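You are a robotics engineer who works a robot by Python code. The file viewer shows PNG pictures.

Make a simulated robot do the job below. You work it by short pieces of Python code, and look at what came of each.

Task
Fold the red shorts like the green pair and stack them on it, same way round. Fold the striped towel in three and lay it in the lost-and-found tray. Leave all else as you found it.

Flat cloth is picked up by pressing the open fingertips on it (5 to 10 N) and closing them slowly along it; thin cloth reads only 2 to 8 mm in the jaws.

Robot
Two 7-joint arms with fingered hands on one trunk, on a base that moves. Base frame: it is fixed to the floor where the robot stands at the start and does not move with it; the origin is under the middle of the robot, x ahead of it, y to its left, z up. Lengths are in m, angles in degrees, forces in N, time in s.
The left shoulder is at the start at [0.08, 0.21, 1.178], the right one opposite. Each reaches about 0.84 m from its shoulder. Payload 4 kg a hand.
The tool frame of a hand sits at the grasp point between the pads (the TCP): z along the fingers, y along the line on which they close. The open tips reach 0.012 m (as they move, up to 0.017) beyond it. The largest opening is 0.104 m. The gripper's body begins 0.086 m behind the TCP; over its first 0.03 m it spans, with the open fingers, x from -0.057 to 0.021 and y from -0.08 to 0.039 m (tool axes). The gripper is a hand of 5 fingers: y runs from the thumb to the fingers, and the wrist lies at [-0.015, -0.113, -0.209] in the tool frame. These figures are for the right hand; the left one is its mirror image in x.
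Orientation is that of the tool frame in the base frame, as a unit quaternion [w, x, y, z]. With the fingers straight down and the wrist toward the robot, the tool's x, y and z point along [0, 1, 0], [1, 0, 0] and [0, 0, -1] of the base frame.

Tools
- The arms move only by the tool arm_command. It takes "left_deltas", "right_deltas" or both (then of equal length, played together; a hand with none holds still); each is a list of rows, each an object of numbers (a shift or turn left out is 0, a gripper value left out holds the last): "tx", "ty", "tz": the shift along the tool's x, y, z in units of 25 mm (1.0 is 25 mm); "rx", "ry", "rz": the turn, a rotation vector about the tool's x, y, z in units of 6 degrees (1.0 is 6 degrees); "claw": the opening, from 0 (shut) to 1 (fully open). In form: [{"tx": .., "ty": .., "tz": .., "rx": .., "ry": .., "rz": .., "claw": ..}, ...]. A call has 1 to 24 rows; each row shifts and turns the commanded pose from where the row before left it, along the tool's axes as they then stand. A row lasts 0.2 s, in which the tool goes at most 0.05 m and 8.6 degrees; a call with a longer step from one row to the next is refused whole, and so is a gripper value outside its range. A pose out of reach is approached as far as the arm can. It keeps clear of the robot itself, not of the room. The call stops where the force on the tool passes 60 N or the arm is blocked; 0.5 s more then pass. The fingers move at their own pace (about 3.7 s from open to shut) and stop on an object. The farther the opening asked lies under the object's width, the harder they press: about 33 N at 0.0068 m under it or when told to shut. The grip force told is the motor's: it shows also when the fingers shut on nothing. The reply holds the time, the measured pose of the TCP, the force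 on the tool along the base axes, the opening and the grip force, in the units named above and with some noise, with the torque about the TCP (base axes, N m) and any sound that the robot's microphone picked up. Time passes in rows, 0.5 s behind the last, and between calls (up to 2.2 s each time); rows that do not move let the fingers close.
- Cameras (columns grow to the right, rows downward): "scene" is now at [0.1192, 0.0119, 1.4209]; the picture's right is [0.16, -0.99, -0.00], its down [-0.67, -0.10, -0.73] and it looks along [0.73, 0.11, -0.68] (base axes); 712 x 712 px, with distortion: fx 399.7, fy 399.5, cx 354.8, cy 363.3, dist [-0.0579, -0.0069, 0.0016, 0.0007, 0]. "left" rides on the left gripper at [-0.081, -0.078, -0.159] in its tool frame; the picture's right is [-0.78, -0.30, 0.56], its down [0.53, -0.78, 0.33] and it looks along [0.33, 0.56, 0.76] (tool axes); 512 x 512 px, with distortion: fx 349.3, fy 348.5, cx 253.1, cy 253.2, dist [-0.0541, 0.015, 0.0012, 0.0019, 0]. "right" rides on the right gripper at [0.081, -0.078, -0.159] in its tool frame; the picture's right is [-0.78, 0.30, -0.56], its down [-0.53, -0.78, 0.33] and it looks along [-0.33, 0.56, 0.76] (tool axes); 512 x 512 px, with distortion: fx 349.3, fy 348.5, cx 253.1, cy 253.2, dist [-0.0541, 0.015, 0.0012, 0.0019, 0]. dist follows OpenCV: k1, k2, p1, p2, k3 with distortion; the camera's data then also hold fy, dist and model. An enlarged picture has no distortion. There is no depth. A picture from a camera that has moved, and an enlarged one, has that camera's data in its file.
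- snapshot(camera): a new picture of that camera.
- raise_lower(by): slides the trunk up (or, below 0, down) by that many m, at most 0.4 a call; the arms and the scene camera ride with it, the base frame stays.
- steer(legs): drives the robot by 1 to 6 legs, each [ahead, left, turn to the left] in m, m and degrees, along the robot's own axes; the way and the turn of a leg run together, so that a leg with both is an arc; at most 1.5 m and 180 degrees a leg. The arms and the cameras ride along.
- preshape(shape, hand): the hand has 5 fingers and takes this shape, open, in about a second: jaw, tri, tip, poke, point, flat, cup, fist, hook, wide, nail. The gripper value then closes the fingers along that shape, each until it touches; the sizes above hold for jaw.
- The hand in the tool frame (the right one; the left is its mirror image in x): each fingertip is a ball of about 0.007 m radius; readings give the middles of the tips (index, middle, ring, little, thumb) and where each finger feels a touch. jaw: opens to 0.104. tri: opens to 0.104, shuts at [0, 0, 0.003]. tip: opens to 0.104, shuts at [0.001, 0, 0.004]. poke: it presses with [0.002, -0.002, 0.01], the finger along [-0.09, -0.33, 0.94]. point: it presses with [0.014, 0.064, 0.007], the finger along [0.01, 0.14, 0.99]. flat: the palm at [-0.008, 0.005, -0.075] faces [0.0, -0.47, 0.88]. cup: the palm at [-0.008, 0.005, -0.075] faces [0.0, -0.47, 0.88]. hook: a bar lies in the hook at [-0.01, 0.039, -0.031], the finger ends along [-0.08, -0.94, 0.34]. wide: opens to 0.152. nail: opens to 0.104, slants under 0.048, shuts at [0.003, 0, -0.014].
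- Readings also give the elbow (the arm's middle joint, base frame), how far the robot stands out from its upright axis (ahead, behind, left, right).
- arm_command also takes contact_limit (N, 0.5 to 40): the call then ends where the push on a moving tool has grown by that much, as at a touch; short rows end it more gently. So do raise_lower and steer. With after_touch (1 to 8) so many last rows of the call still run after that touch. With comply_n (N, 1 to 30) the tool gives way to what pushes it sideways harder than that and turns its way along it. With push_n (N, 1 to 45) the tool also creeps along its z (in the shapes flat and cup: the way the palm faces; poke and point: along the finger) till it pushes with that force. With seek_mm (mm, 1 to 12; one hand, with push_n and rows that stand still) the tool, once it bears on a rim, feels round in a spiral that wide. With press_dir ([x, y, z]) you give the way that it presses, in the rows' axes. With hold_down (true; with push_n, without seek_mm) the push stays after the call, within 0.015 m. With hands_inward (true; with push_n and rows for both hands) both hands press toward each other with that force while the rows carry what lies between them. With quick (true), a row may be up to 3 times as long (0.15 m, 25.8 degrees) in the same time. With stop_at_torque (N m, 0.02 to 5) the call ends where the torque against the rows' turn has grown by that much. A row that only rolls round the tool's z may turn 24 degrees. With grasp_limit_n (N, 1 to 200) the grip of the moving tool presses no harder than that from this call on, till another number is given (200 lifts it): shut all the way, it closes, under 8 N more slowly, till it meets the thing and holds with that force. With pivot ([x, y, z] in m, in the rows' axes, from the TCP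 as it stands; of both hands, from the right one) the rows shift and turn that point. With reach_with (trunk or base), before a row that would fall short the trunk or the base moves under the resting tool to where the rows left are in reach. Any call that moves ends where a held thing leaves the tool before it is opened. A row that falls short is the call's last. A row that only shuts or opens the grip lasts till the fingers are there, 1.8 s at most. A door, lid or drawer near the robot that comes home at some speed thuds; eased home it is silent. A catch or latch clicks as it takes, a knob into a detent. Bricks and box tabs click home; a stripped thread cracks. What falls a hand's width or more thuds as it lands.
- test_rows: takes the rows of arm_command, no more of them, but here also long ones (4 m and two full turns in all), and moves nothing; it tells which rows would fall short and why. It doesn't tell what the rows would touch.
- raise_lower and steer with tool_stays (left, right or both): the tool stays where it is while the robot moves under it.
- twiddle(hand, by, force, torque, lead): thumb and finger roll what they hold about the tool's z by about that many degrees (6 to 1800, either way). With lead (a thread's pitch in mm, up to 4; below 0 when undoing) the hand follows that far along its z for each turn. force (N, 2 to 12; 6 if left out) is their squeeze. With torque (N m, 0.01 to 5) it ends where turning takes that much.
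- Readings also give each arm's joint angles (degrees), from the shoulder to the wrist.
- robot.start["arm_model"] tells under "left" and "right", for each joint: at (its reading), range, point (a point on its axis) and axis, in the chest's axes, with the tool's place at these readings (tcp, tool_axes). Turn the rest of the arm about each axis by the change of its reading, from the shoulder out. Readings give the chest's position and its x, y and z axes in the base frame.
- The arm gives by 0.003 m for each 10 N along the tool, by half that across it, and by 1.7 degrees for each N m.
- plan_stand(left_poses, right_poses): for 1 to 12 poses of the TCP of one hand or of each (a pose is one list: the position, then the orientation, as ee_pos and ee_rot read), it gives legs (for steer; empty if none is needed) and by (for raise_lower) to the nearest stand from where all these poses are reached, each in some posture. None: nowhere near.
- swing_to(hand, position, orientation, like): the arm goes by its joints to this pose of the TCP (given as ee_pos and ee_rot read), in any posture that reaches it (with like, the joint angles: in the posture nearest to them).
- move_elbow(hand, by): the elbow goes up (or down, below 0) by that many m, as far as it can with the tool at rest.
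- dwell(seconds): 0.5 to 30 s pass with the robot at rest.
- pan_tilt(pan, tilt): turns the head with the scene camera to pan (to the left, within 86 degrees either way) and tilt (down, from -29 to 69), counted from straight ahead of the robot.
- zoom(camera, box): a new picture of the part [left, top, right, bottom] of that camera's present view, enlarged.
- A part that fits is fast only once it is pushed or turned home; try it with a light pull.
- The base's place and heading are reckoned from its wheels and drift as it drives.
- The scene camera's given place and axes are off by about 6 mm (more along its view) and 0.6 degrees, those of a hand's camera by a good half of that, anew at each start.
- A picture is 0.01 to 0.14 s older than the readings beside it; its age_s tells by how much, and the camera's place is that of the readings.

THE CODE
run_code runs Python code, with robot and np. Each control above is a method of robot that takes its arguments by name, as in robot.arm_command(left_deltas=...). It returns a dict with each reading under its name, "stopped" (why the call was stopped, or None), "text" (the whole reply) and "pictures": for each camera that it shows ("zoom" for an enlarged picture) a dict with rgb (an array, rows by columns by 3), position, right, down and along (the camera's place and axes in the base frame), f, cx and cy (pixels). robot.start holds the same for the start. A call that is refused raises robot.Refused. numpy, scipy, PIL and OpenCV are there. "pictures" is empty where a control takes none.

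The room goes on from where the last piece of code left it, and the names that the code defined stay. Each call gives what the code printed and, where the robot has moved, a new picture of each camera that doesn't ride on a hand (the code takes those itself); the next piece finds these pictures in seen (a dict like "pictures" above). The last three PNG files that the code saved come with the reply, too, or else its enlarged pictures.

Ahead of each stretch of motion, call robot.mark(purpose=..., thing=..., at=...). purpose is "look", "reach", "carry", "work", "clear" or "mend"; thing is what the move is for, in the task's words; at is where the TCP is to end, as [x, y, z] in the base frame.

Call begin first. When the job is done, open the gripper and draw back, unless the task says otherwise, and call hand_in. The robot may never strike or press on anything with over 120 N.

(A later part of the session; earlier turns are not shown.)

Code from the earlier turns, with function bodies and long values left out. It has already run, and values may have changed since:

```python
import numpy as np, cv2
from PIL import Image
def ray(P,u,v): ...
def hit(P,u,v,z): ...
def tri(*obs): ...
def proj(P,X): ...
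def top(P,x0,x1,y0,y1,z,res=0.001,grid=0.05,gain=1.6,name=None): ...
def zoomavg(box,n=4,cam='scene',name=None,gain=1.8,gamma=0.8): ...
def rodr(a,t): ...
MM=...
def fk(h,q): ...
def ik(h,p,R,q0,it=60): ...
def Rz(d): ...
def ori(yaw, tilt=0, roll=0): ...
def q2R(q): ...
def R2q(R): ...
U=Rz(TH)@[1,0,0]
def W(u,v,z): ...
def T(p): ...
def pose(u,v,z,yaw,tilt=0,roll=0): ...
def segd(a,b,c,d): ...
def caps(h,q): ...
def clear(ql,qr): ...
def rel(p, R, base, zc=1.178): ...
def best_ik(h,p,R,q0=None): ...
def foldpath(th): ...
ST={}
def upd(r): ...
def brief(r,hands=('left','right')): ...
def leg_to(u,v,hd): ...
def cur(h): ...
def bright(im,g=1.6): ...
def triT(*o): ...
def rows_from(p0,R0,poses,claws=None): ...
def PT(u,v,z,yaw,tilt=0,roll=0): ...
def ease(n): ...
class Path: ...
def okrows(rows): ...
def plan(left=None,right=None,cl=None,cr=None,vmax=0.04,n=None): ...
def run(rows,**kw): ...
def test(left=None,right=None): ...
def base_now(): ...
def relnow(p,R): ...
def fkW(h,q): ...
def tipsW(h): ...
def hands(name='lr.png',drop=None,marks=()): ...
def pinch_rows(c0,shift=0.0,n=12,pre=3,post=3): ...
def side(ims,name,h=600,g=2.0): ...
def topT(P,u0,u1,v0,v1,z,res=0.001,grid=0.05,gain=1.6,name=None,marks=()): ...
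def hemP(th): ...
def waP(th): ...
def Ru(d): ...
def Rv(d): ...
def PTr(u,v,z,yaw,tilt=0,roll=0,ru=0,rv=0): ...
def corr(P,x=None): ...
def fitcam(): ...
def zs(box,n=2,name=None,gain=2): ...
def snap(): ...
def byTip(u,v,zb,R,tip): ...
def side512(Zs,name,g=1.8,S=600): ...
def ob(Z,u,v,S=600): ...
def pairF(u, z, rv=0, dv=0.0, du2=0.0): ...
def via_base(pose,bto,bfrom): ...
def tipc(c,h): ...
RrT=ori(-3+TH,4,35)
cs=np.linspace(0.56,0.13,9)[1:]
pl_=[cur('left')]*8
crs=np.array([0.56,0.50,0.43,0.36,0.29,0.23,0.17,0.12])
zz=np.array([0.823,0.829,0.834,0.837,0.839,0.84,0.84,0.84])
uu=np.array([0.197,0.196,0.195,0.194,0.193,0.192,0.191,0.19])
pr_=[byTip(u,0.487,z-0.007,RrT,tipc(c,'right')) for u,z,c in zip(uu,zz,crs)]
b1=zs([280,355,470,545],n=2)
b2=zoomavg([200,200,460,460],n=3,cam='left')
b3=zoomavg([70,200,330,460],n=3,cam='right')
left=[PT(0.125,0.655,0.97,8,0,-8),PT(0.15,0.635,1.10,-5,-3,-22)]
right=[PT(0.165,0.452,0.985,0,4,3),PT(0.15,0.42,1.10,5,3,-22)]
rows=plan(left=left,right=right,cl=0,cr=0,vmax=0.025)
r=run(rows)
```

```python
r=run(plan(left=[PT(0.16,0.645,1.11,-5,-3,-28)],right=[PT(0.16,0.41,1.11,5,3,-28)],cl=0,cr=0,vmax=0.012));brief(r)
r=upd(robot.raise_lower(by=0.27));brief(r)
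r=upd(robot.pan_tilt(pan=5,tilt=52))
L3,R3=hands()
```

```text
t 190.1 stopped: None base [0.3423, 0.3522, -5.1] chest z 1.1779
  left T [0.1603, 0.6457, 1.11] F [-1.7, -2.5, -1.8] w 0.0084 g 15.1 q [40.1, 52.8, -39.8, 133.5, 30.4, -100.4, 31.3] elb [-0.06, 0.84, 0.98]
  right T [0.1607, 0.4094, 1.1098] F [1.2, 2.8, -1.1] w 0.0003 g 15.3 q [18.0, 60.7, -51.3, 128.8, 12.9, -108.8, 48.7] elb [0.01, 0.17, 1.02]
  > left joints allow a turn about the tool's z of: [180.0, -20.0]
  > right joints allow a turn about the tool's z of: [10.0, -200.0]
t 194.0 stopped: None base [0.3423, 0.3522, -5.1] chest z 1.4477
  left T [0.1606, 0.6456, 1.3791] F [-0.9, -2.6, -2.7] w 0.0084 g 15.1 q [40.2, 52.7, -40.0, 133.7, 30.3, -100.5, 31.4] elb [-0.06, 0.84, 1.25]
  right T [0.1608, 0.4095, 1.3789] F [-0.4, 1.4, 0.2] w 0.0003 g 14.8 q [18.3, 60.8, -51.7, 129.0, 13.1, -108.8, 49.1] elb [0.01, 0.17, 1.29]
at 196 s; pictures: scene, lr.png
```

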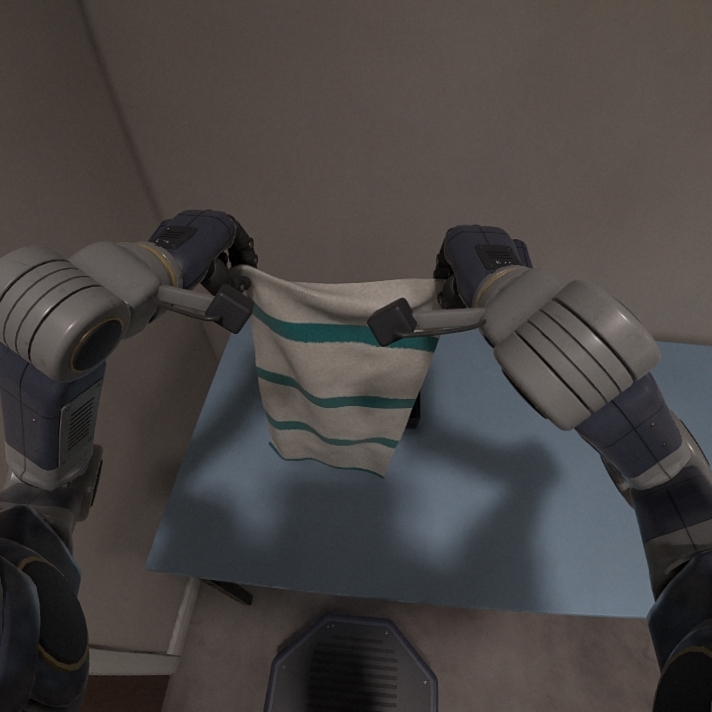

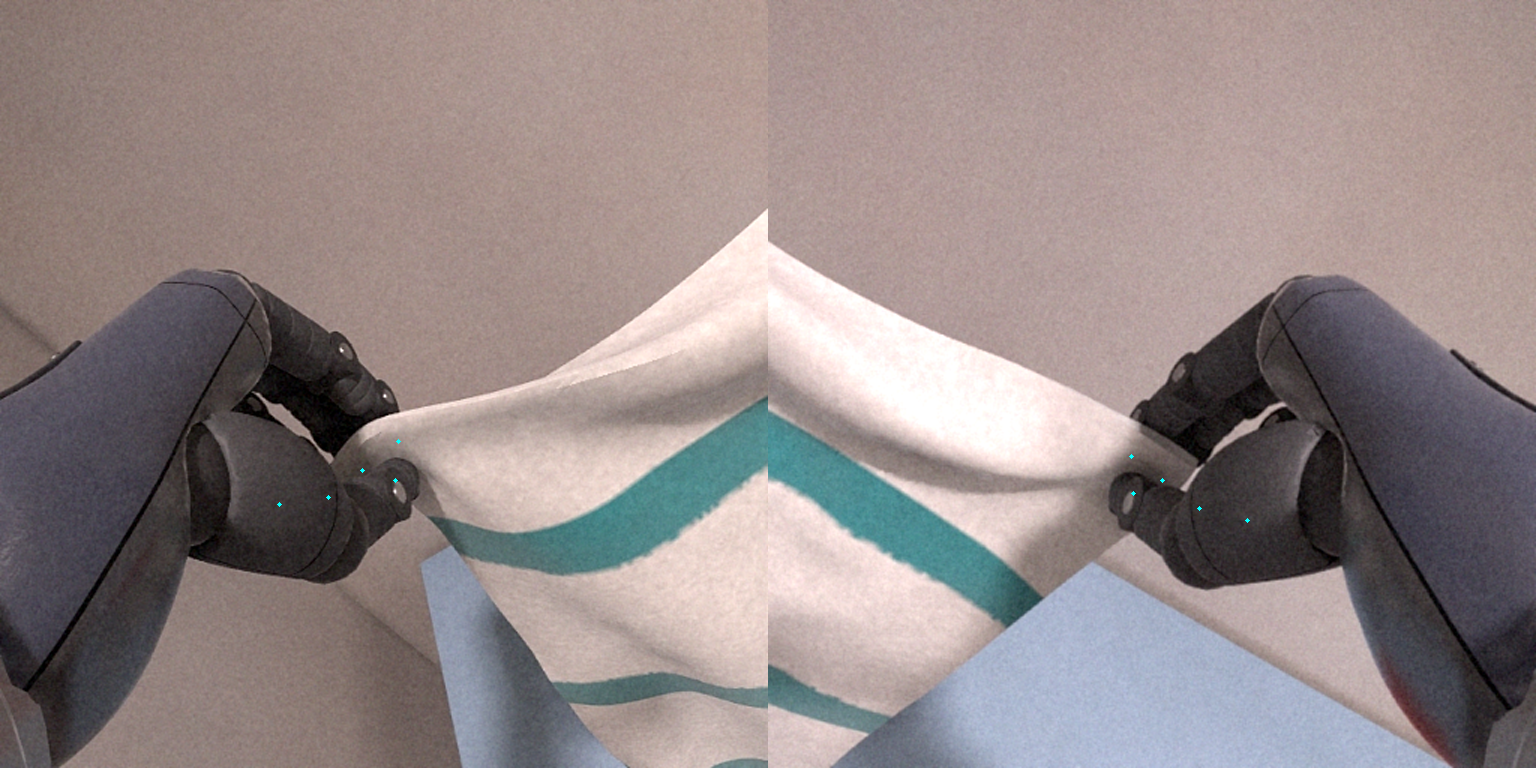

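```python
w1=zs([220,245,470,495],n=3,name='z.png',gain=1.7)
def hitU(P,u,v,uu):
    o,d=ray(P,u,v);t=(uu-T(o)[0])/(d@U);return T(o+d*t)
```

```text
at 198 s; pictures: z.png
```

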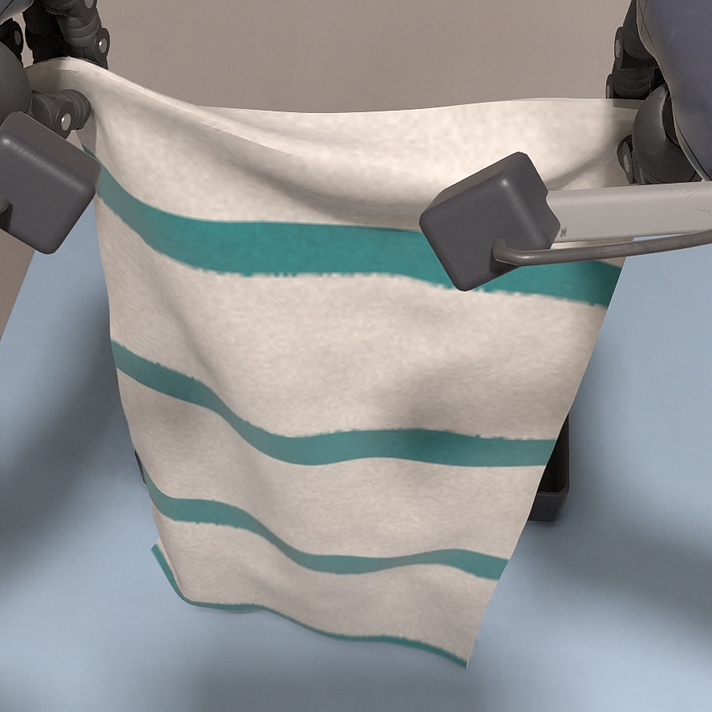

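```python
rr=lambda u,v:(R3,(u-768)/1.5,v/1.5);ll=lambda u,v:(L3,u/1.5,v/1.5)
print('R s1 top',triT((w1,622,266),rr(1040,598)),'bot',triT((w1,608,307),rr(1004,626)))
print('R s2 top',triT((w1,555,440),rr(889,716)),'bot',triT((w1,546,464),rr(868,732)))
print('L s1 top',triT((w1,85,147),ll(430,516)),'bot',triT((w1,96,192),ll(463,557)))
print('L s2 top',triT((w1,111,339),ll(555,683)),'bot',triT((w1,117,365),ll(568,701)))
for uu in (0.14,0.16,0.18):print(uu,'BR',hitU(w1,467,668,uu).round(3),'BL',hitU(w1,153,552,uu).round(3),'Bm',hitU(w1,300,628,uu).round(3),'R s3',hitU(w1,508,561,uu).round(3),hitU(w1,500,580,uu).round(3))
print('top edge',[hitU(w1,u,v,0.16).round(3).tolist() for u,v in((20,70),(65,57),(200,105),(330,114),(450,106),(600,99))])
```

```text
R s1 top ([0.1639, 0.4019, 1.2953], [0.0014, 0.0014]) bot ([0.1641, 0.4039, 1.2655], [0.0015, 0.0015])
R s2 top ([0.1561, 0.4169, 1.16], [0.0014, 0.0014]) bot ([0.1544, 0.4196, 1.1373], [0.0018, 0.0018])
L s1 top ([0.1856, 0.6539, 1.3297], [0.0009, 0.0009]) bot ([0.1962, 0.6602, 1.2877], [0.001, 0.001])
L s2 top ([0.1578, 0.6571, 1.2186], [0.0015, 0.0015]) bot ([0.1629, 0.6615, 1.1882], [0.0022, 0.0022])
0.14 BR [0.14  0.446 0.87 ] BL [0.14  0.662 1.015] Bm [0.14  0.57  0.915] R s3 [0.14  0.431 1.045] [0.14  0.434 1.018]
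0.16 BR [0.16  0.444 0.822] BL [0.16  0.673 0.975] Bm [0.16  0.575 0.869] R s3 [0.16  0.428 1.007] [0.16  0.431 0.978]
0.18 BR [0.18  0.442 0.773] BL [0.18  0.684 0.935] Bm [0.18  0.58  0.823] R s3 [0.18  0.425 0.969] [0.18  0.428 0.939]
top edge [[0.16, 0.661, 1.392], [0.16, 0.64, 1.4], [0.16, 0.588, 1.38], [0.16, 0.534, 1.38], [0.16, 0.485, 1.388], [0.16, 0.427, 1.396]]
at 198 s; pictures: none, as the robot has not moved
```

```python
robot.mark(purpose='look',thing='floor behind me, before backing up with the striped towel',at=list(ST['left_ee_pos']))
r=upd(robot.pan_tilt(pan=86,tilt=52))
Sx=snap()
topT(Sx,-1.3,0.0,0.1,1.3,0.0,res=0.002,grid=0.1,gain=2,name='t.png');
```

```text
at 200 s; pictures: scene, t.png
```

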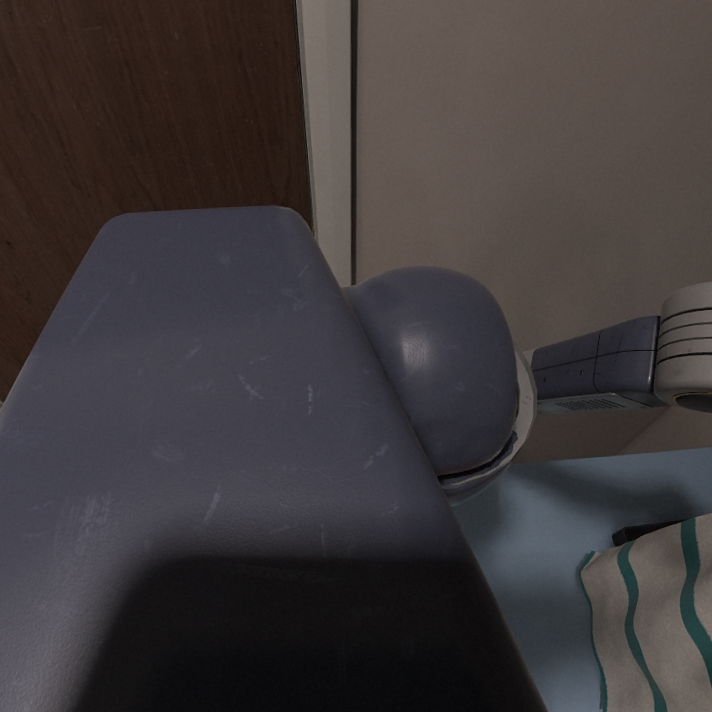

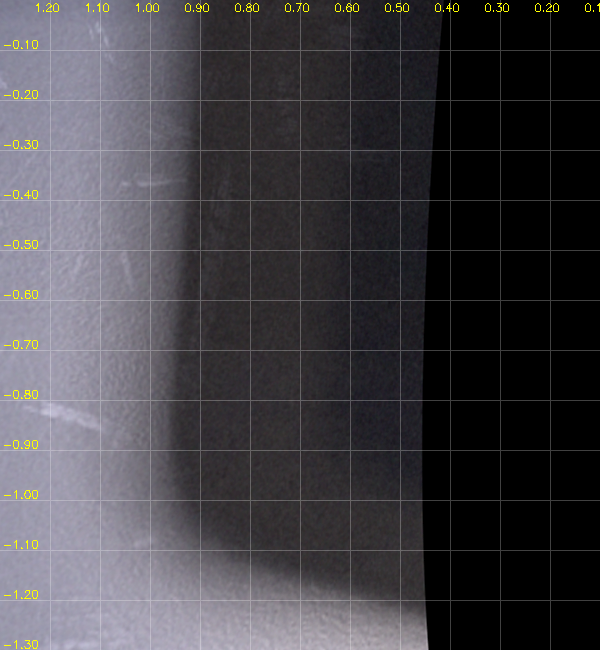

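```python
print(base_now())
print({k:(v if k not in('text','pictures') else None) for k,v in ST.items()} if isinstance(ST,dict) else ST)
```

```text
(np.float64(-0.30393630314229136), np.float64(0.4756588101067794), 0.20000000000000018)
{'stopped': None, 'text': None, 'time_s': 200.4, 'left_ee_pos': [0.8206, 0.4787, 1.3795], 'left_ee_rot': [0.199, 0.749, 0.617, 0.134], 'left_ft_force': [-0.5, -2.8, -2.7], 'left_torque': [0.05, -0.19, 0.29], 'left_grip_width': 0.0084, 'left_grasp_force': 15.3, 'left_shape': 'jaw', 'left_fingertips': [[-0.0071, 0.0133, 0.0045], [0.0108, 0.0101, 0.003], [0.027, 0.006, -0.0003], [0.0421, 0.0084, -0.0118], [-0.0027, -0.0026, -0.0005]], 'left_joint angles': [40.2, 52.7, -39.9, 133.6, 30.4, -100.4, 31.3], 'left_elbow': [0.619, 0.693, 1.254], 'right_ee_pos': [0.7992, 0.2435, 1.3801], 'right_ee_rot': [0.156, 0.683, 0.688, 0.189], 'right_ft_force': [-0.2, 1.2, 0.8], 'right_torque': [-0.23, 0.23, -0.36], 'right_grip_width': 0.0003, 'right_grasp_force': 15.1, 'right_shape': 'jaw', 'right_fingertips': [[0.0043, 0.008, 0.0049], [-0.0109, 0.0055, 0.0039], [-0.0275, 0.0015, -0.0005], [-0.0425, 0.0019, -0.0118], [-0.0005, -0.0054, 0.0026]], 'right_joint angles': [18.2, 61.0, -51.5, 128.8, 13.3, -108.9, 49.1], 'right_elbow': [0.631, 0.016, 1.292], 'trunk travel left (down, up)': [-0.823, 0.017], 'robot x, y, heading': [0.3423, 0.3522, -5.1], 'stands out': [0.5, 0.27, 0.44, 0.38], 'chest position': [0.344, 0.3485, 1.4477], 'chest axes': [[0.996, -0.0888, -0.0025], [0.0888, 0.9961, -0.0004], [0.0025, 0.0002, 1.0]], 'head pan, tilt': [85.8, 52.0], "left joints allow a turn about the tool's z of": [180.0, -20.0], "right joints allow a turn about the tool's z of": [10.0, -200.0], 'stopped in row 7 (left hand)': 'the held thing left the tool; the commanded pose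 is now the measured one', 'stopped in row 5 (right hand)': "the force on the tool changed by as much as was asked; the commanded pose now lies on the row's line, as far along as the tool got", 'stopped in row 14 (right hand)': 'the held thing left the tool; the commanded pose is now the measured one', 'left_mean force': [-0.32, -1.14, 0.56], 'right_mean force': [-2.47, 0.13, 1.41], 'left_touch': [[-0.0101, 0.0302, 0.0123], None, None, None, None], 'stopped in row 1 (right hand)': 'the held thing left the tool; the commanded pose is now the measured one'}
at 200 s; pictures: none, as the robot has not moved
```

```python
robot.mark(purpose="look",thing="striped towel",at=list(map(float,cur('right')[0])))
r=upd(robot.pan_tilt(pan=5,tilt=58));brief(r)
S=snap();Image.fromarray(bright(S['rgb'])).resize((1068,1068)).save('s.png')
L3,R3=hands()
```

```text
t 202.3 stopped: None base [0.3423, 0.3522, -5.1] chest z 1.4477
  left T [0.1606, 0.6457, 1.3796] F [-0.5, -2.7, -2.7] w 0.0084 g 15.2 q [40.2, 52.7, -39.9, 133.6, 30.4, -100.4, 31.3] elb [-0.06, 0.84, 1.25]
  right T [0.161, 0.4096, 1.3801] F [-0.2, 1.4, 0.9] w 0.0003 g 15.2 q [18.2, 61.1, -51.5, 128.8, 13.3, -108.9, 49.1] elb [0.01, 0.17, 1.29]
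at 202 s; pictures: scene, s.png, lr.png
```

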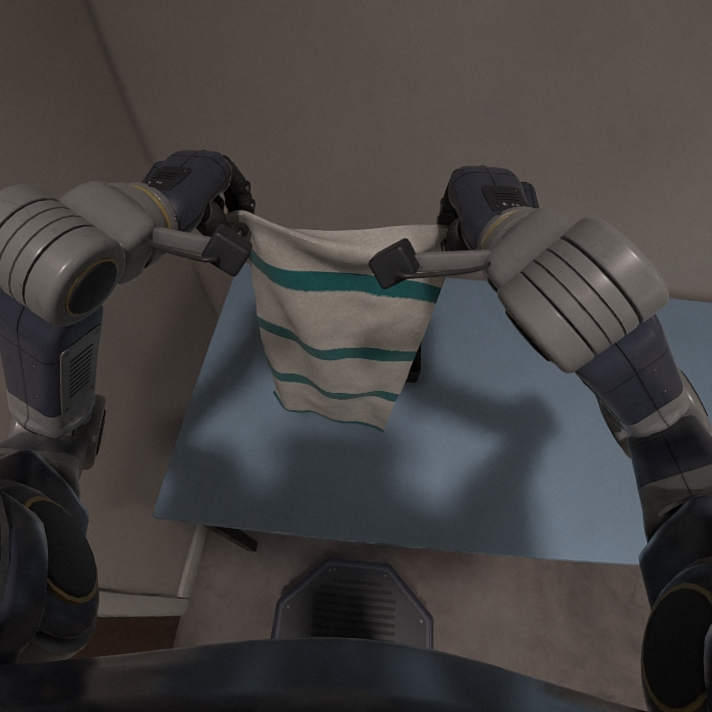

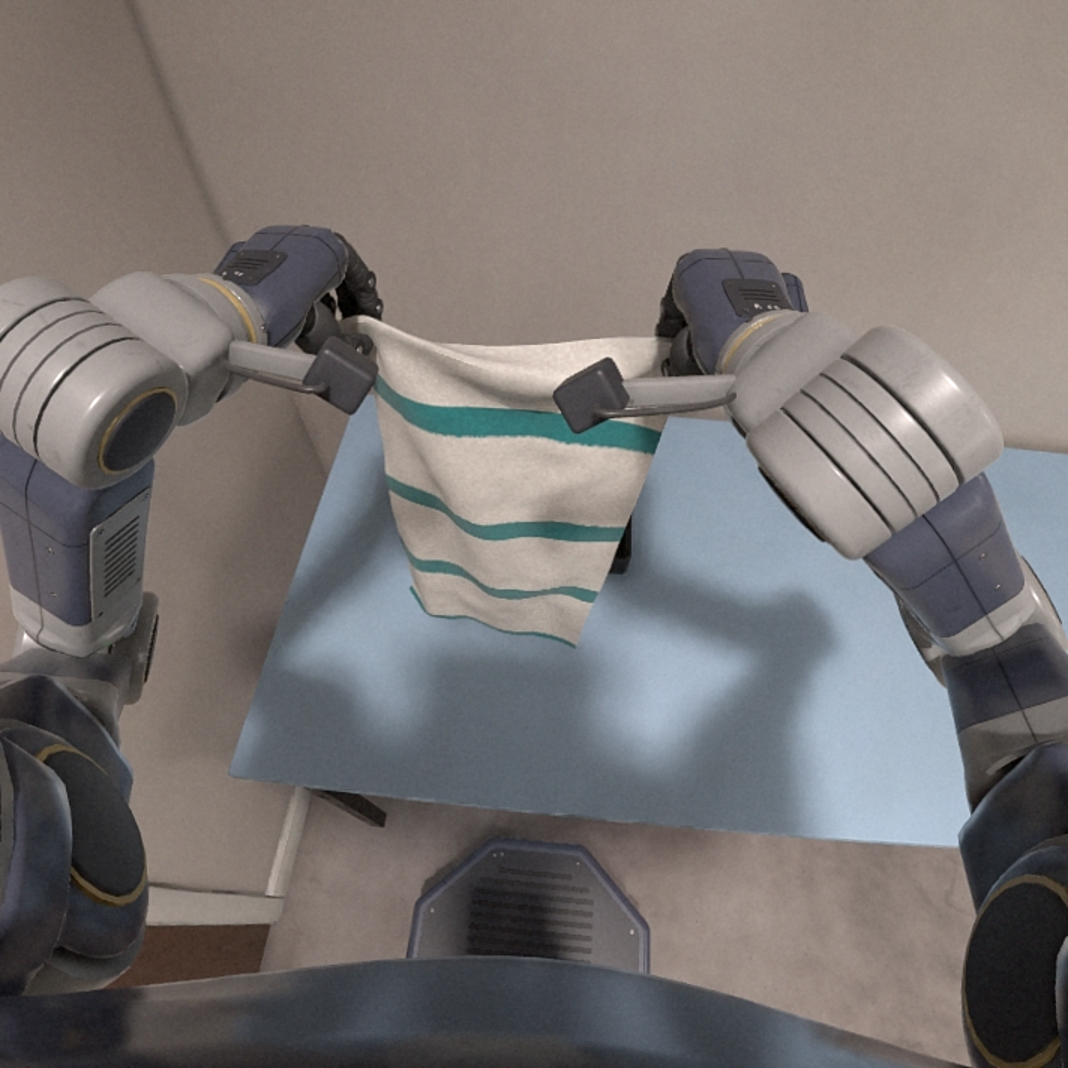

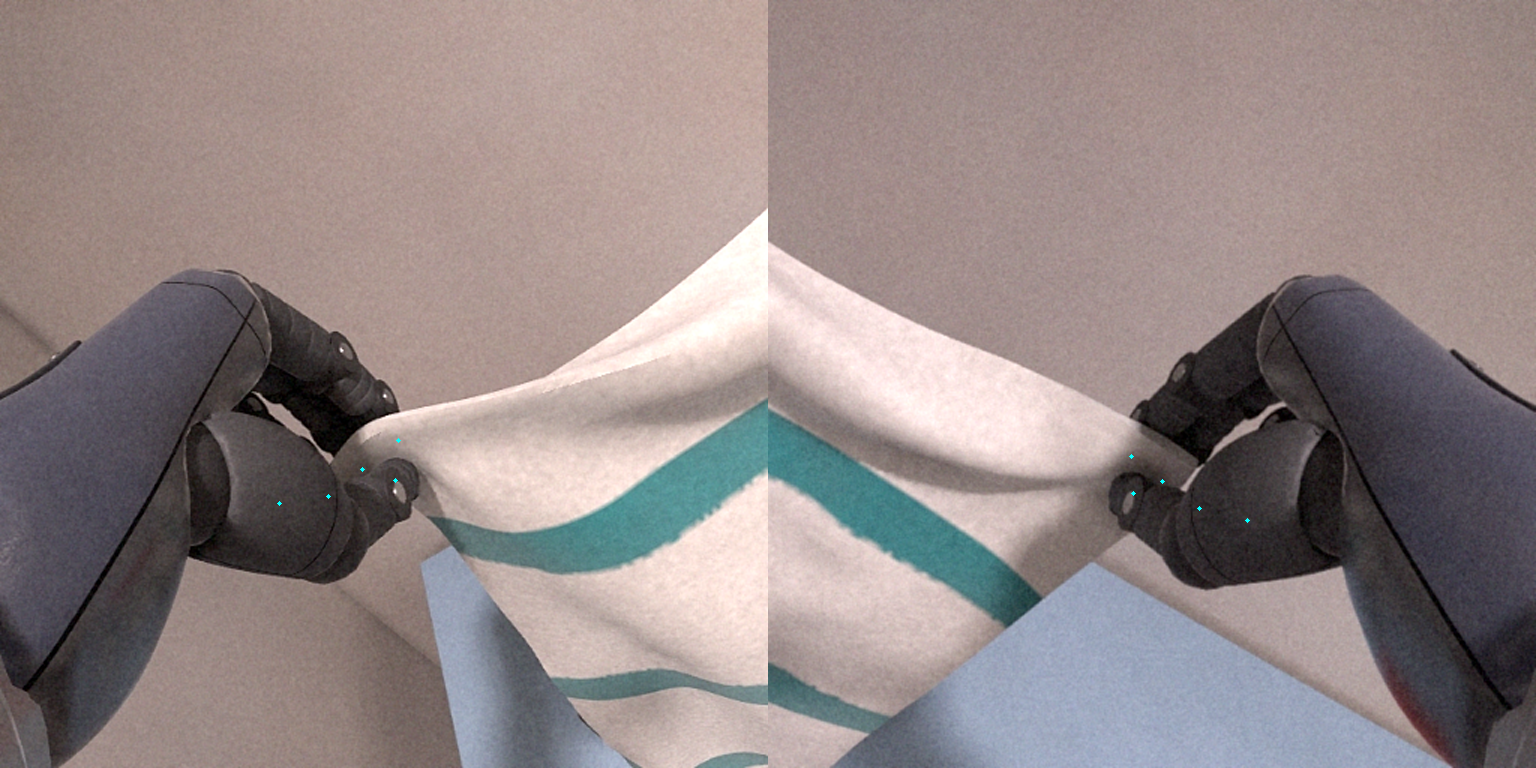

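```python
for (x,y,z) in [(384,430,0.885),(275,392,0.935),(286,409,0.915),(330,419,0.90)]:
    print(T(hit(S,x,y,z)).round(3))
ql=np.array(ST['left_joint angles']);qr=np.array(ST['right_joint angles'])
print(MM['left']['rng'].tolist())
def chk(pl,pr,base,zc=1.178,q0=None):
    a,b=(ql,qr) if q0 is None else q0
    a,ea=ik('left',*rel(*pl,base,zc),a);b,eb=ik('right',*rel(*pr,base,zc),b)
    print(' L',a.round().tolist(),round(ea,4),' R',b.round().tolist(),round(eb,4),'clear',np.round(clear(a,b),3))
    return a,b
q=None
for base,zc,uL,zL,uR,zR,ro in [((-0.58,0.5,0),1.178,-0.115,1.07,-0.115,1.11,-28),
    ((-0.58,0.5,0),1.178,-0.04,0.95,-0.01,0.98,-20),
    ((-0.30,0.5,0),1.178,0.285,0.905,0.32,0.935,-15),
    ((-0.30,0.5,0),1.178,0.229,0.90,0.229,0.945,-25),
    ((-0.36,0.5,0),1.178,0.125,0.825,0.083,0.825,-40),
    ((-0.30,0.5,0),1.178,0.125,0.825,0.083,0.825,-40),
    ((-0.42,0.5,0),1.178,0.125,0.825,0.083,0.825,-40)]:
    q=chk(PT(uL,0.672,zL,-11,-5,ro),PT(uR,0.432,zR,5,5,ro),base,zc,q)
```

```text
[0.139 0.447 0.885]
[0.181 0.682 0.935]
[0.153 0.656 0.915]
[0.146 0.562 0.9  ]
[[-107.0, 107.0], [-66.0, 124.0], [-147.0, 147.0], [2.0, 147.0], [-164.0, 164.0], [-115.0, 115.0], [-172.0, 172.0]]
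 L [49.0, 39.0, -45.0, 133.0, 34.0, -87.0, 19.0] 0.0001  R [27.0, 66.0, -57.0, 129.0, 22.0, -102.0, 56.0] 0.0003 clear [0.104 0.117]
 L [48.0, 30.0, -53.0, 112.0, 26.0, -70.0, 9.0] 0.0  R [31.0, 52.0, -67.0, 105.0, 15.0, -75.0, 48.0] 0.0 clear [0.101 0.162]
 L [42.0, 36.0, -53.0, 97.0, 28.0, -64.0, 10.0] 0.0  R [27.0, 54.0, -66.0, 89.0, 20.0, -67.0, 45.0] 0.0 clear [0.099 0.184]
 L [59.0, 13.0, -59.0, 111.0, 23.0, -56.0, -6.0] 0.0  R [41.0, 39.0, -78.0, 114.0, -0.0, -70.0, 49.0] 0.0 clear [0.104 0.082]
 L [60.0, -21.0, -35.0, 105.0, 61.0, -42.0, -75.0] 0.0002  R [60.0, 45.0, -138.0, 108.0, -53.0, -67.0, 106.0] 0.0 clear [ 0.108 -0.094]
 L [56.0, -32.0, -22.0, 112.0, 68.0, -50.0, -86.0] 0.0  R [48.0, 51.0, -144.0, 114.0, -51.0, -88.0, 115.0] 0.041 clear [ 0.1   -0.125]
 L [60.0, -6.0, -48.0, 96.0, 57.0, -31.0, -60.0] 0.0  R [47.0, 53.0, -128.0, 101.0, -43.0, -65.0, 112.0] 0.0003 clear [ 0.108 -0.018]
at 202 s; pictures: none, as the robot has not moved
```

```python
robot.mark(purpose="carry",thing="striped towel",at=list(map(float,W(-0.12,0.434,1.38))))
t0=ST['time_s']
r=upd(robot.steer(legs=[leg_to(-0.585,0.50,0)]));brief(r);print(base_now(),r['time_s']-t0)
S=snap();Image.fromarray(bright(S['rgb'])).resize((1068,1068)).save('s.png')
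```

```text
t 204.9 stopped: None base [0.067, 0.3957, -5.7] chest z 1.4478
  left T [-0.1175, 0.6665, 1.3804] F [-0.6, -1.4, -1.7] w 0.0084 g 15.0 q [40.2, 52.8, -39.9, 133.6, 30.4, -100.4, 31.3] elb [-0.34, 0.86, 1.25]
  right T [-0.1189, 0.4306, 1.3809] F [1.4, 2.5, 1.4] w 0.0003 g 14.2 q [18.1, 61.1, -51.5, 128.8, 13.2, -108.9, 49.1] elb [-0.26, 0.19, 1.29]
(np.float64(-0.5820774331064322), np.float64(0.4935432117537703), -0.40000000000000036) 2.5999999999999943
at 205 s; pictures: scene, s.png
```

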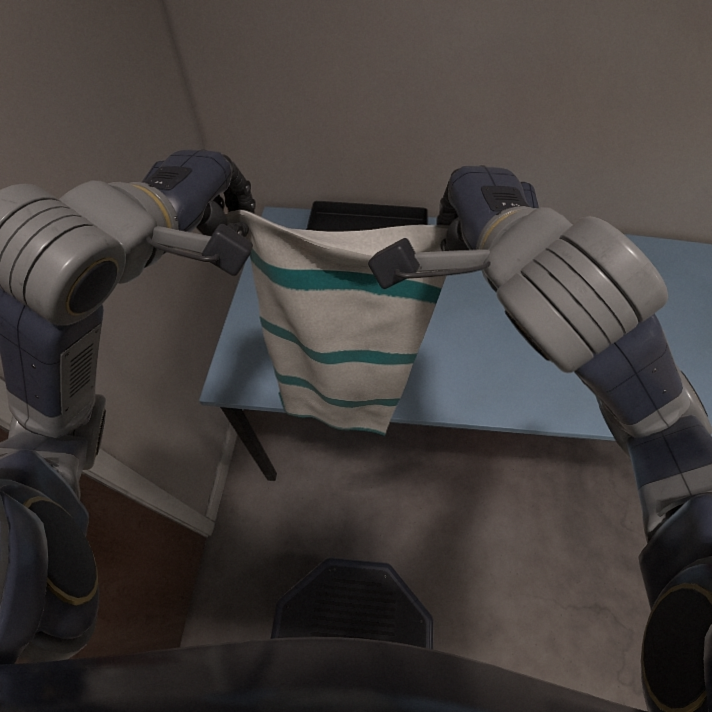

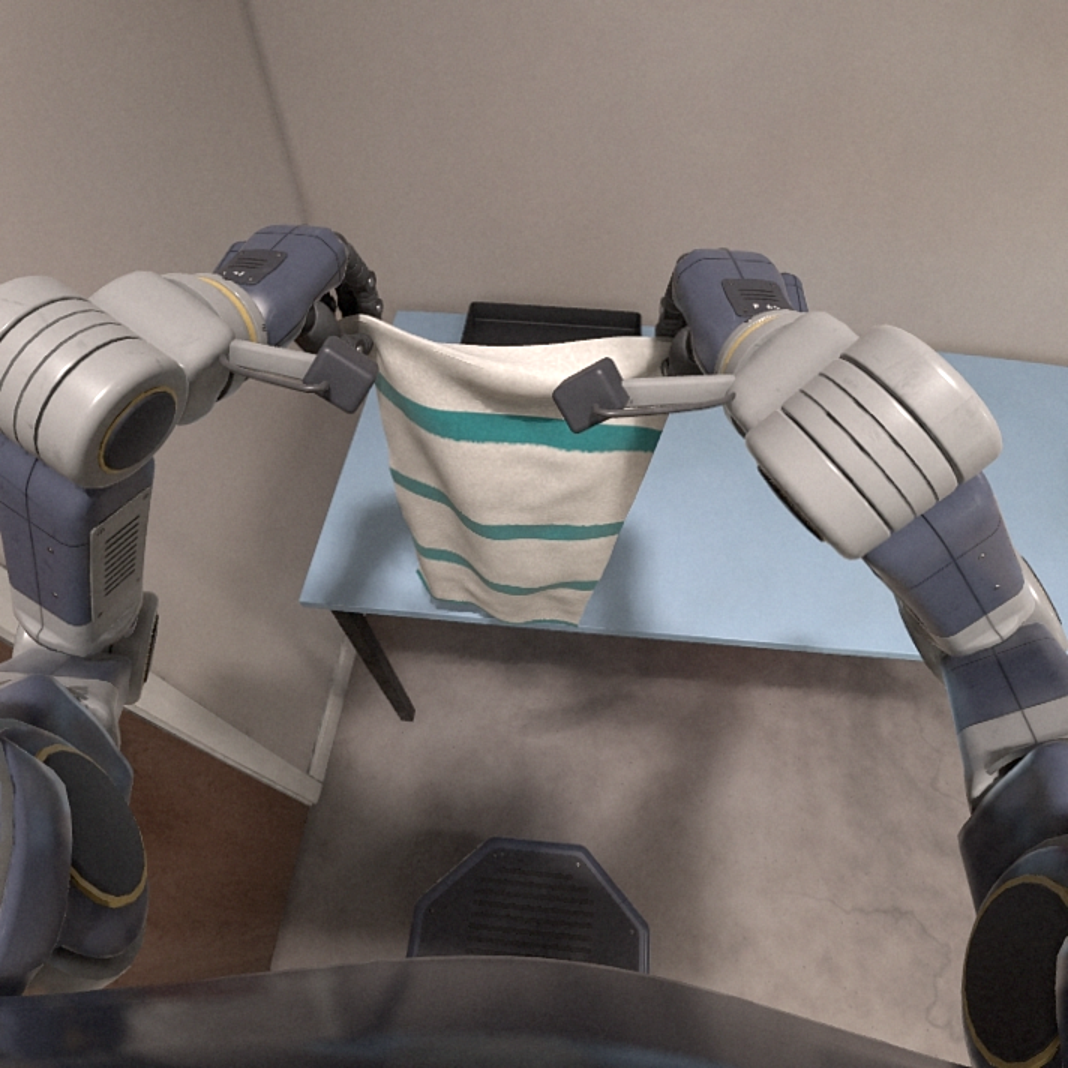

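```python
for k in range(2):
    S=snap()
    Image.fromarray(bright(S['rgb'])[330:470,240:430]).resize((950,700),Image.BICUBIC).save('c%d.png'%k)
qL0=np.array([45,35,-50,110,28,-65,10.]);qR0=np.array([30,50,-60,105,15,-70,45.])
for zc in (1.13,1.05):
  for bu in (-0.42,-0.47):
    print(zc,bu)
    for uL,zL,uR,zR,ro in [(0.285,0.905,0.32,0.935,-10),(0.229,0.90,0.229,0.945,-25),(0.125,0.825,0.083,0.825,-40)]:
        chk(PT(uL,0.672,zL,-11,-5,ro),PT(uR,0.432,zR,5,5,ro),(bu,0.55,0),zc,(qL0,qR0))
```

```text
1.13 -0.42
 L [19.0, 62.0, -46.0, 63.0, 36.0, -62.0, 15.0] 0.0001  R [16.0, 72.0, -53.0, 53.0, 40.0, -60.0, 24.0] 0.0002 clear [0.096 0.247]
 L [30.0, 42.0, -50.0, 89.0, 22.0, -54.0, 18.0] 0.0  R [32.0, 54.0, -59.0, 92.0, 19.0, -61.0, 37.0] 0.0 clear [0.104 0.2  ]
 L [58.0, -5.0, -58.0, 104.0, 30.0, -29.0, -30.0] 0.0001  R [83.0, 35.0, -123.0, 111.0, -39.0, -38.0, 76.0] 0.0003 clear [ 0.108 -0.007]
1.13 -0.47
 L [12.0, 69.0, -44.0, 44.0, 41.0, -55.0, 8.0] 0.0001  R [7.0, 79.0, -51.0, 30.0, 45.0, -51.0, 14.0] 0.0001 clear [0.096 0.252]
 L [25.0, 50.0, -48.0, 75.0, 26.0, -48.0, 17.0] 0.0  R [27.0, 59.0, -57.0, 79.0, 23.0, -54.0, 35.0] 0.0 clear [0.104 0.22 ]
 L [48.0, 12.0, -59.0, 94.0, 17.0, -24.0, -2.0] 0.0  R [82.0, 14.0, -102.0, 103.0, -17.0, -26.0, 36.0] 0.0003 clear [0.108 0.08 ]
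1.05 -0.42
 L [18.0, 71.0, -44.0, 63.0, 40.0, -71.0, 16.0] 0.0001  R [14.0, 81.0, -50.0, 51.0, 43.0, -68.0, 22.0] 0.0002 clear [0.096 0.264]
 L [28.0, 53.0, -47.0, 91.0, 27.0, -64.0, 21.0] 0.0  R [29.0, 64.0, -54.0, 92.0, 27.0, -70.0, 36.0] 0.0 clear [0.104 0.235]
 L [52.0, 8.0, -59.0, 114.0, 14.0, -41.0, -2.0] 0.0  R [83.0, 23.0, -108.0, 122.0, -15.0, -44.0, 40.0] 0.0003 clear [0.108 0.059]
1.05 -0.47
 L [12.0, 77.0, -42.0, 44.0, 43.0, -63.0, 9.0] 0.0002  R [6.0, 88.0, -48.0, 27.0, 46.0, -59.0, 12.0] 0.0002 clear [0.096 0.261]
 L [24.0, 59.0, -45.0, 78.0, 30.0, -58.0, 18.0] 0.0  R [25.0, 68.0, -52.0, 79.0, 29.0, -63.0, 33.0] 0.0 clear [0.104 0.246]
 L [42.0, 21.0, -54.0, 104.0, 13.0, -38.0, 9.0] 0.0  R [61.0, 21.0, -82.0, 113.0, -8.0, -43.0, 33.0] 0.0 clear [0.108 0.116]
at 208 s; pictures: c0.png, c1.png
```

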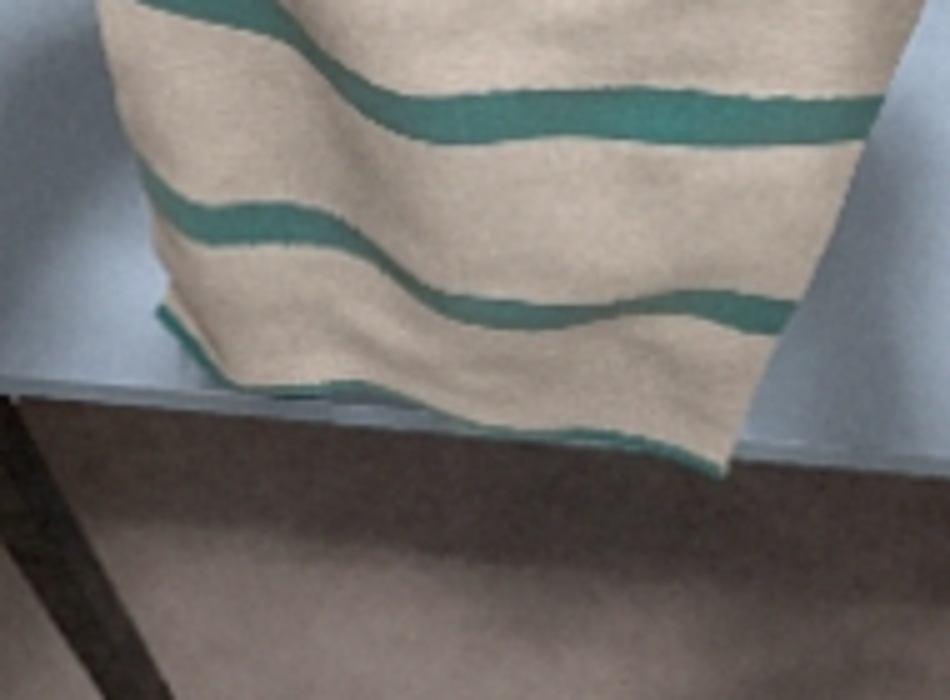

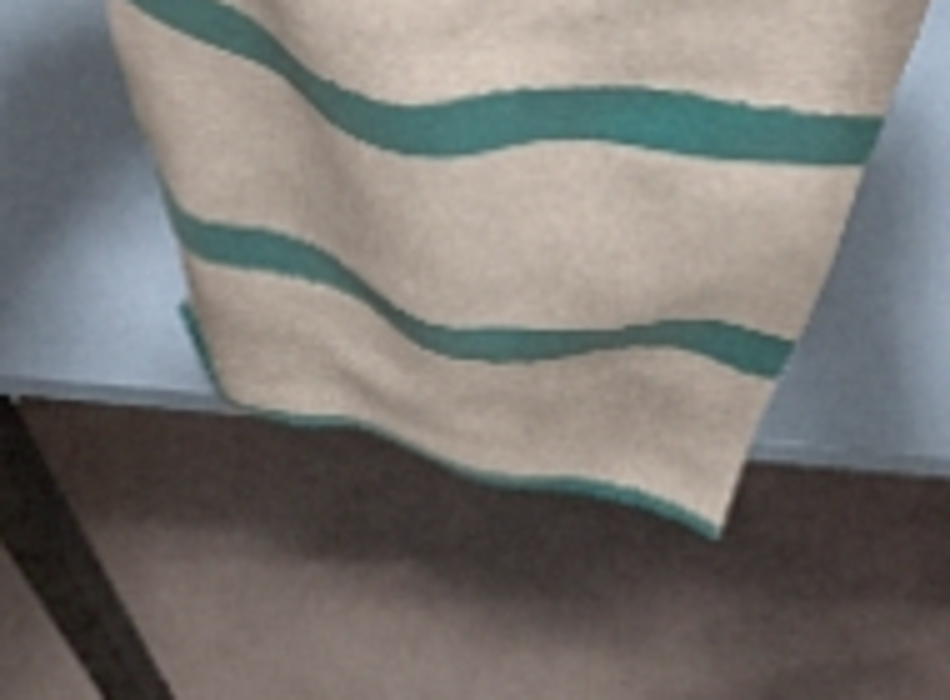

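```python
for zc in (1.25,1.18):
  for bu in (-0.42,-0.45):
    print(zc,bu)
    for uL,zL,uR,zR,ro in [(0.15,1.09,0.17,1.125,-22),(0.285,0.905,0.32,0.935,-10),(0.229,0.90,0.229,0.945,-25),(0.125,0.825,0.083,0.825,-40)]:
        chk(PT(uL,0.672,zL,-11,-5,ro),PT(uR,0.432,zR,5,5,ro),(bu,0.53,0),zc,(qL0,qR0))
```

```text
1.25 -0.42
 L [37.0, 45.0, -48.0, 108.0, 28.0, -75.0, 20.0] 0.0  R [30.0, 60.0, -56.0, 104.0, 24.0, -79.0, 41.0] 0.0 clear [0.101 0.215]
 L [21.0, 52.0, -49.0, 55.0, 35.0, -46.0, 9.0] 0.0  R [13.0, 63.0, -58.0, 45.0, 34.0, -45.0, 27.0] 0.0001 clear [0.096 0.223]
 L [35.0, 31.0, -53.0, 77.0, 22.0, -34.0, 8.0] 0.0  R [32.0, 41.0, -66.0, 83.0, 5.0, -45.0, 42.0] 0.0 clear [0.104 0.161]
 L [50.0, -6.0, -43.0, 82.0, 81.0, -20.0, -85.0] 0.0001  R [77.0, 30.0, -129.0, 88.0, -71.0, -38.0, 110.0] 0.0003 clear [ 0.108 -0.013]
1.25 -0.45
 L [34.0, 48.0, -47.0, 101.0, 29.0, -72.0, 20.0] 0.0  R [28.0, 62.0, -55.0, 97.0, 25.0, -75.0, 40.0] 0.0 clear [0.101 0.225]
 L [16.0, 57.0, -48.0, 43.0, 40.0, -42.0, 4.0] 0.0002  R [7.0, 67.0, -56.0, 31.0, 41.0, -40.0, 20.0] 0.0001 clear [0.096 0.23 ]
 L [30.0, 37.0, -52.0, 69.0, 25.0, -32.0, 9.0] 0.0  R [28.0, 45.0, -64.0, 75.0, 7.0, -42.0, 42.0] 0.0 clear [0.104 0.18 ]
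 L [61.0, 4.0, -64.0, 77.0, 85.0, -13.0, -80.0] 0.0002  R [79.0, 21.0, -119.0, 84.0, -74.0, -26.0, 104.0] 0.0003 clear [0.108 0.035]
1.18 -0.42
 L [34.0, 58.0, -43.0, 107.0, 35.0, -84.0, 25.0] 0.0  R [27.0, 71.0, -50.0, 101.0, 32.0, -86.0, 41.0] 0.0001 clear [0.101 0.247]
 L [21.0, 57.0, -48.0, 61.0, 36.0, -56.0, 11.0] 0.0001  R [14.0, 68.0, -56.0, 51.0, 36.0, -54.0, 26.0] 0.0 clear [0.096 0.238]
 L [34.0, 37.0, -51.0, 85.0, 23.0, -46.0, 12.0] 0.0  R [31.0, 48.0, -63.0, 89.0, 12.0, -55.0, 40.0] 0.0 clear [0.104 0.182]
 L [57.0, -7.0, -50.0, 96.0, 51.0, -26.0, -55.0] 0.0001  R [78.0, 33.0, -127.0, 102.0, -53.0, -40.0, 91.0] 0.0003 clear [ 0.108 -0.022]
1.18 -0.45
 L [32.0, 60.0, -43.0, 100.0, 35.0, -80.0, 23.0] 0.0  R [25.0, 72.0, -50.0, 94.0, 32.0, -82.0, 39.0] 0.0 clear [0.101 0.257]
 L [17.0, 62.0, -46.0, 50.0, 40.0, -52.0, 7.0] 0.0  R [9.0, 72.0, -54.0, 38.0, 40.0, -49.0, 21.0] 0.0002 clear [0.096 0.244]
 L [30.0, 42.0, -50.0, 77.0, 25.0, -43.0, 12.0] 0.0  R [27.0, 52.0, -61.0, 81.0, 14.0, -51.0, 39.0] 0.0 clear [0.104 0.197]
 L [61.0, 3.0, -63.0, 90.0, 44.0, -20.0, -39.0] 0.0001  R [81.0, 23.0, -117.0, 98.0, -48.0, -29.0, 76.0] 0.0003 clear [0.108 0.033]
at 208 s; pictures: none, as the robot has not moved
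```

```python
robot.mark(purpose="carry",thing="striped towel",at=list(map(float,W(-0.115,0.432,1.12))))
rows=plan(left=[PT(-0.118,0.672,1.330,-9,-4,-27)],right=[PT(-0.118,0.432,1.372,5,4,-27)],vmax=0.02)
r=run(rows);brief(r)
r=upd(robot.raise_lower(by=-0.25));brief(r)
S=snap();Image.fromarray(bright(S['rgb'])).resize((1068,1068)).save('s.png')
```

```text
t 210.0 stopped: None base [0.0671, 0.3957, -5.7] chest z 1.4477
  left T [-0.1166, 0.6716, 1.3295] F [-2.5, -2.7, -1.9] w 0.0084 g 14.7 q [48.5, 37.0, -44.9, 134.3, 29.5, -89.2, 19.1] elb [-0.4, 0.84, 1.2]
  right T [-0.1175, 0.4321, 1.3717] F [1.4, 2.6, -0.3] w 0.0003 g 15.7 q [19.0, 59.0, -51.4, 128.9, 14.1, -107.2, 48.7] elb [-0.27, 0.19, 1.28]
  > left joints allow a turn about the tool's z of: [230.0, -40.0]
  > right joints allow a turn about the tool's z of: [10.0, -210.0]
t 213.7 stopped: None base [0.0671, 0.3957, -5.7] chest z 1.1976
  left T [-0.1173, 0.6719, 1.0802] F [-2.0, -1.1, 0.0] w 0.0084 g 15.3 q [49.1, 37.6, -45.5, 134.2, 30.0, -89.0, 19.6] elb [-0.4, 0.84, 0.95]
  right T [-0.1183, 0.4318, 1.1221] F [-0.9, 2.6, 1.7] w 0.0003 g 15.2 q [19.0, 59.2, -51.4, 128.8, 14.2, -107.2, 48.7] elb [-0.27, 0.19, 1.03]
at 214 s; pictures: scene, s.png
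```

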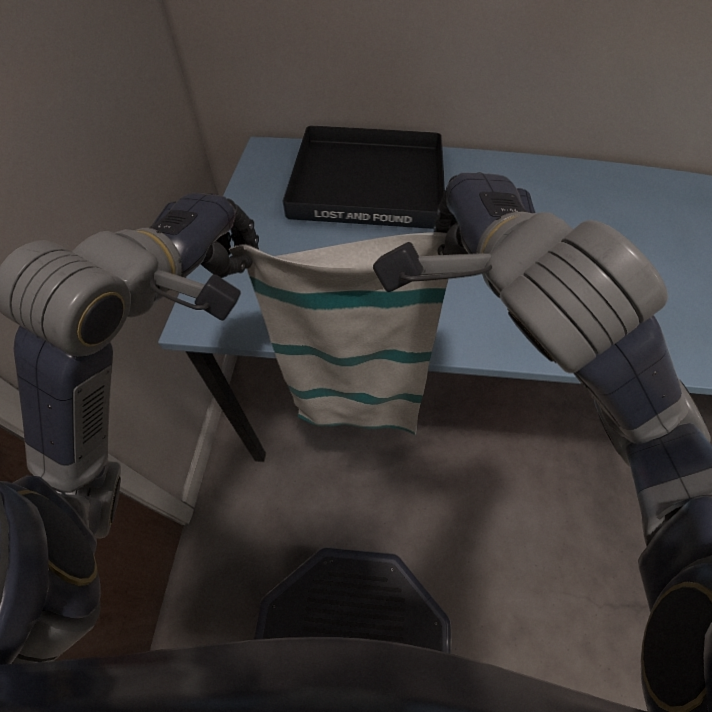

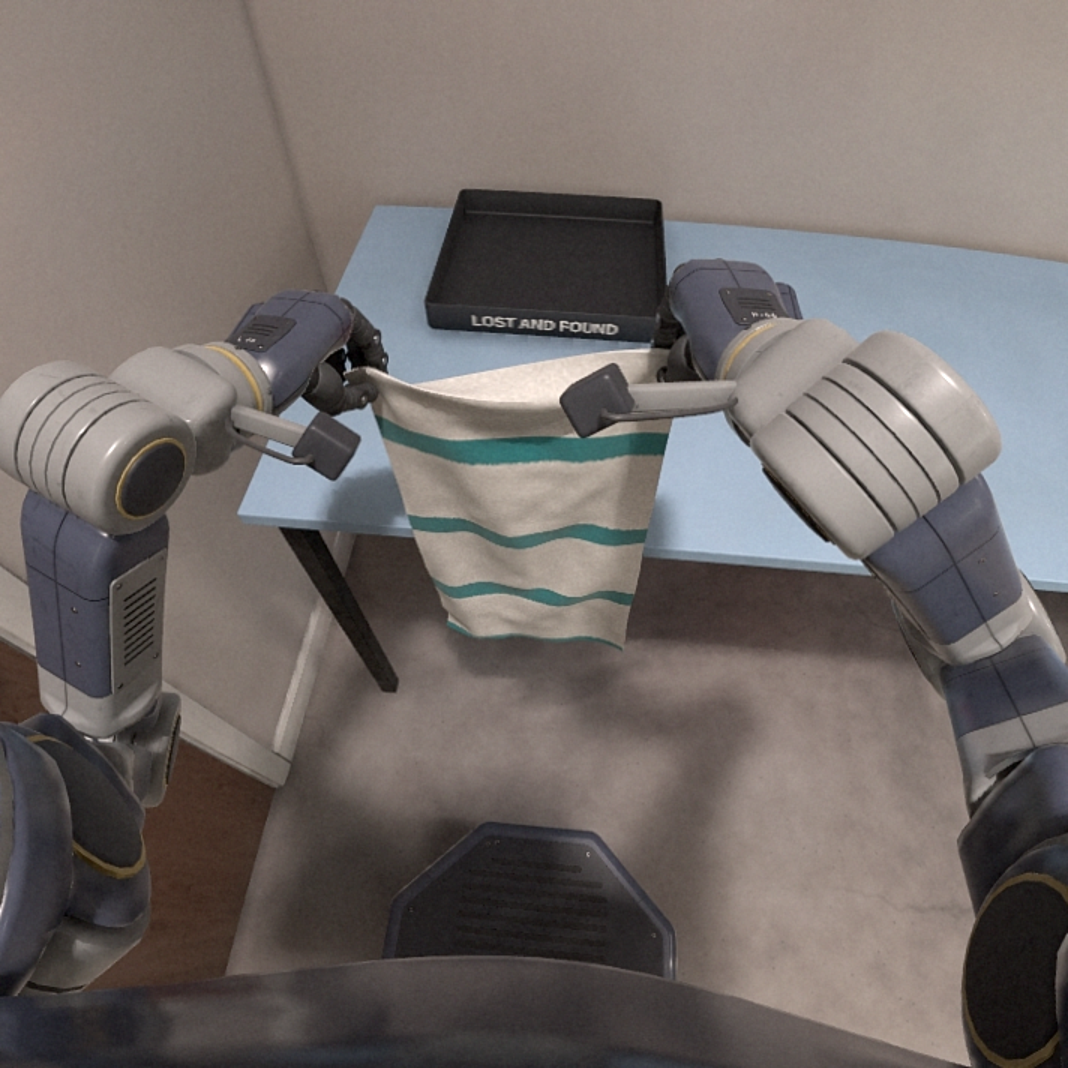

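```python
Z=zs([270,110,460,240],n=2,name='z.png')
topT(Z,0.25,0.72,0.30,0.80,0.86,res=0.0007,name='t.png');
```

```text
at 216 s; pictures: z.png, t.png
```

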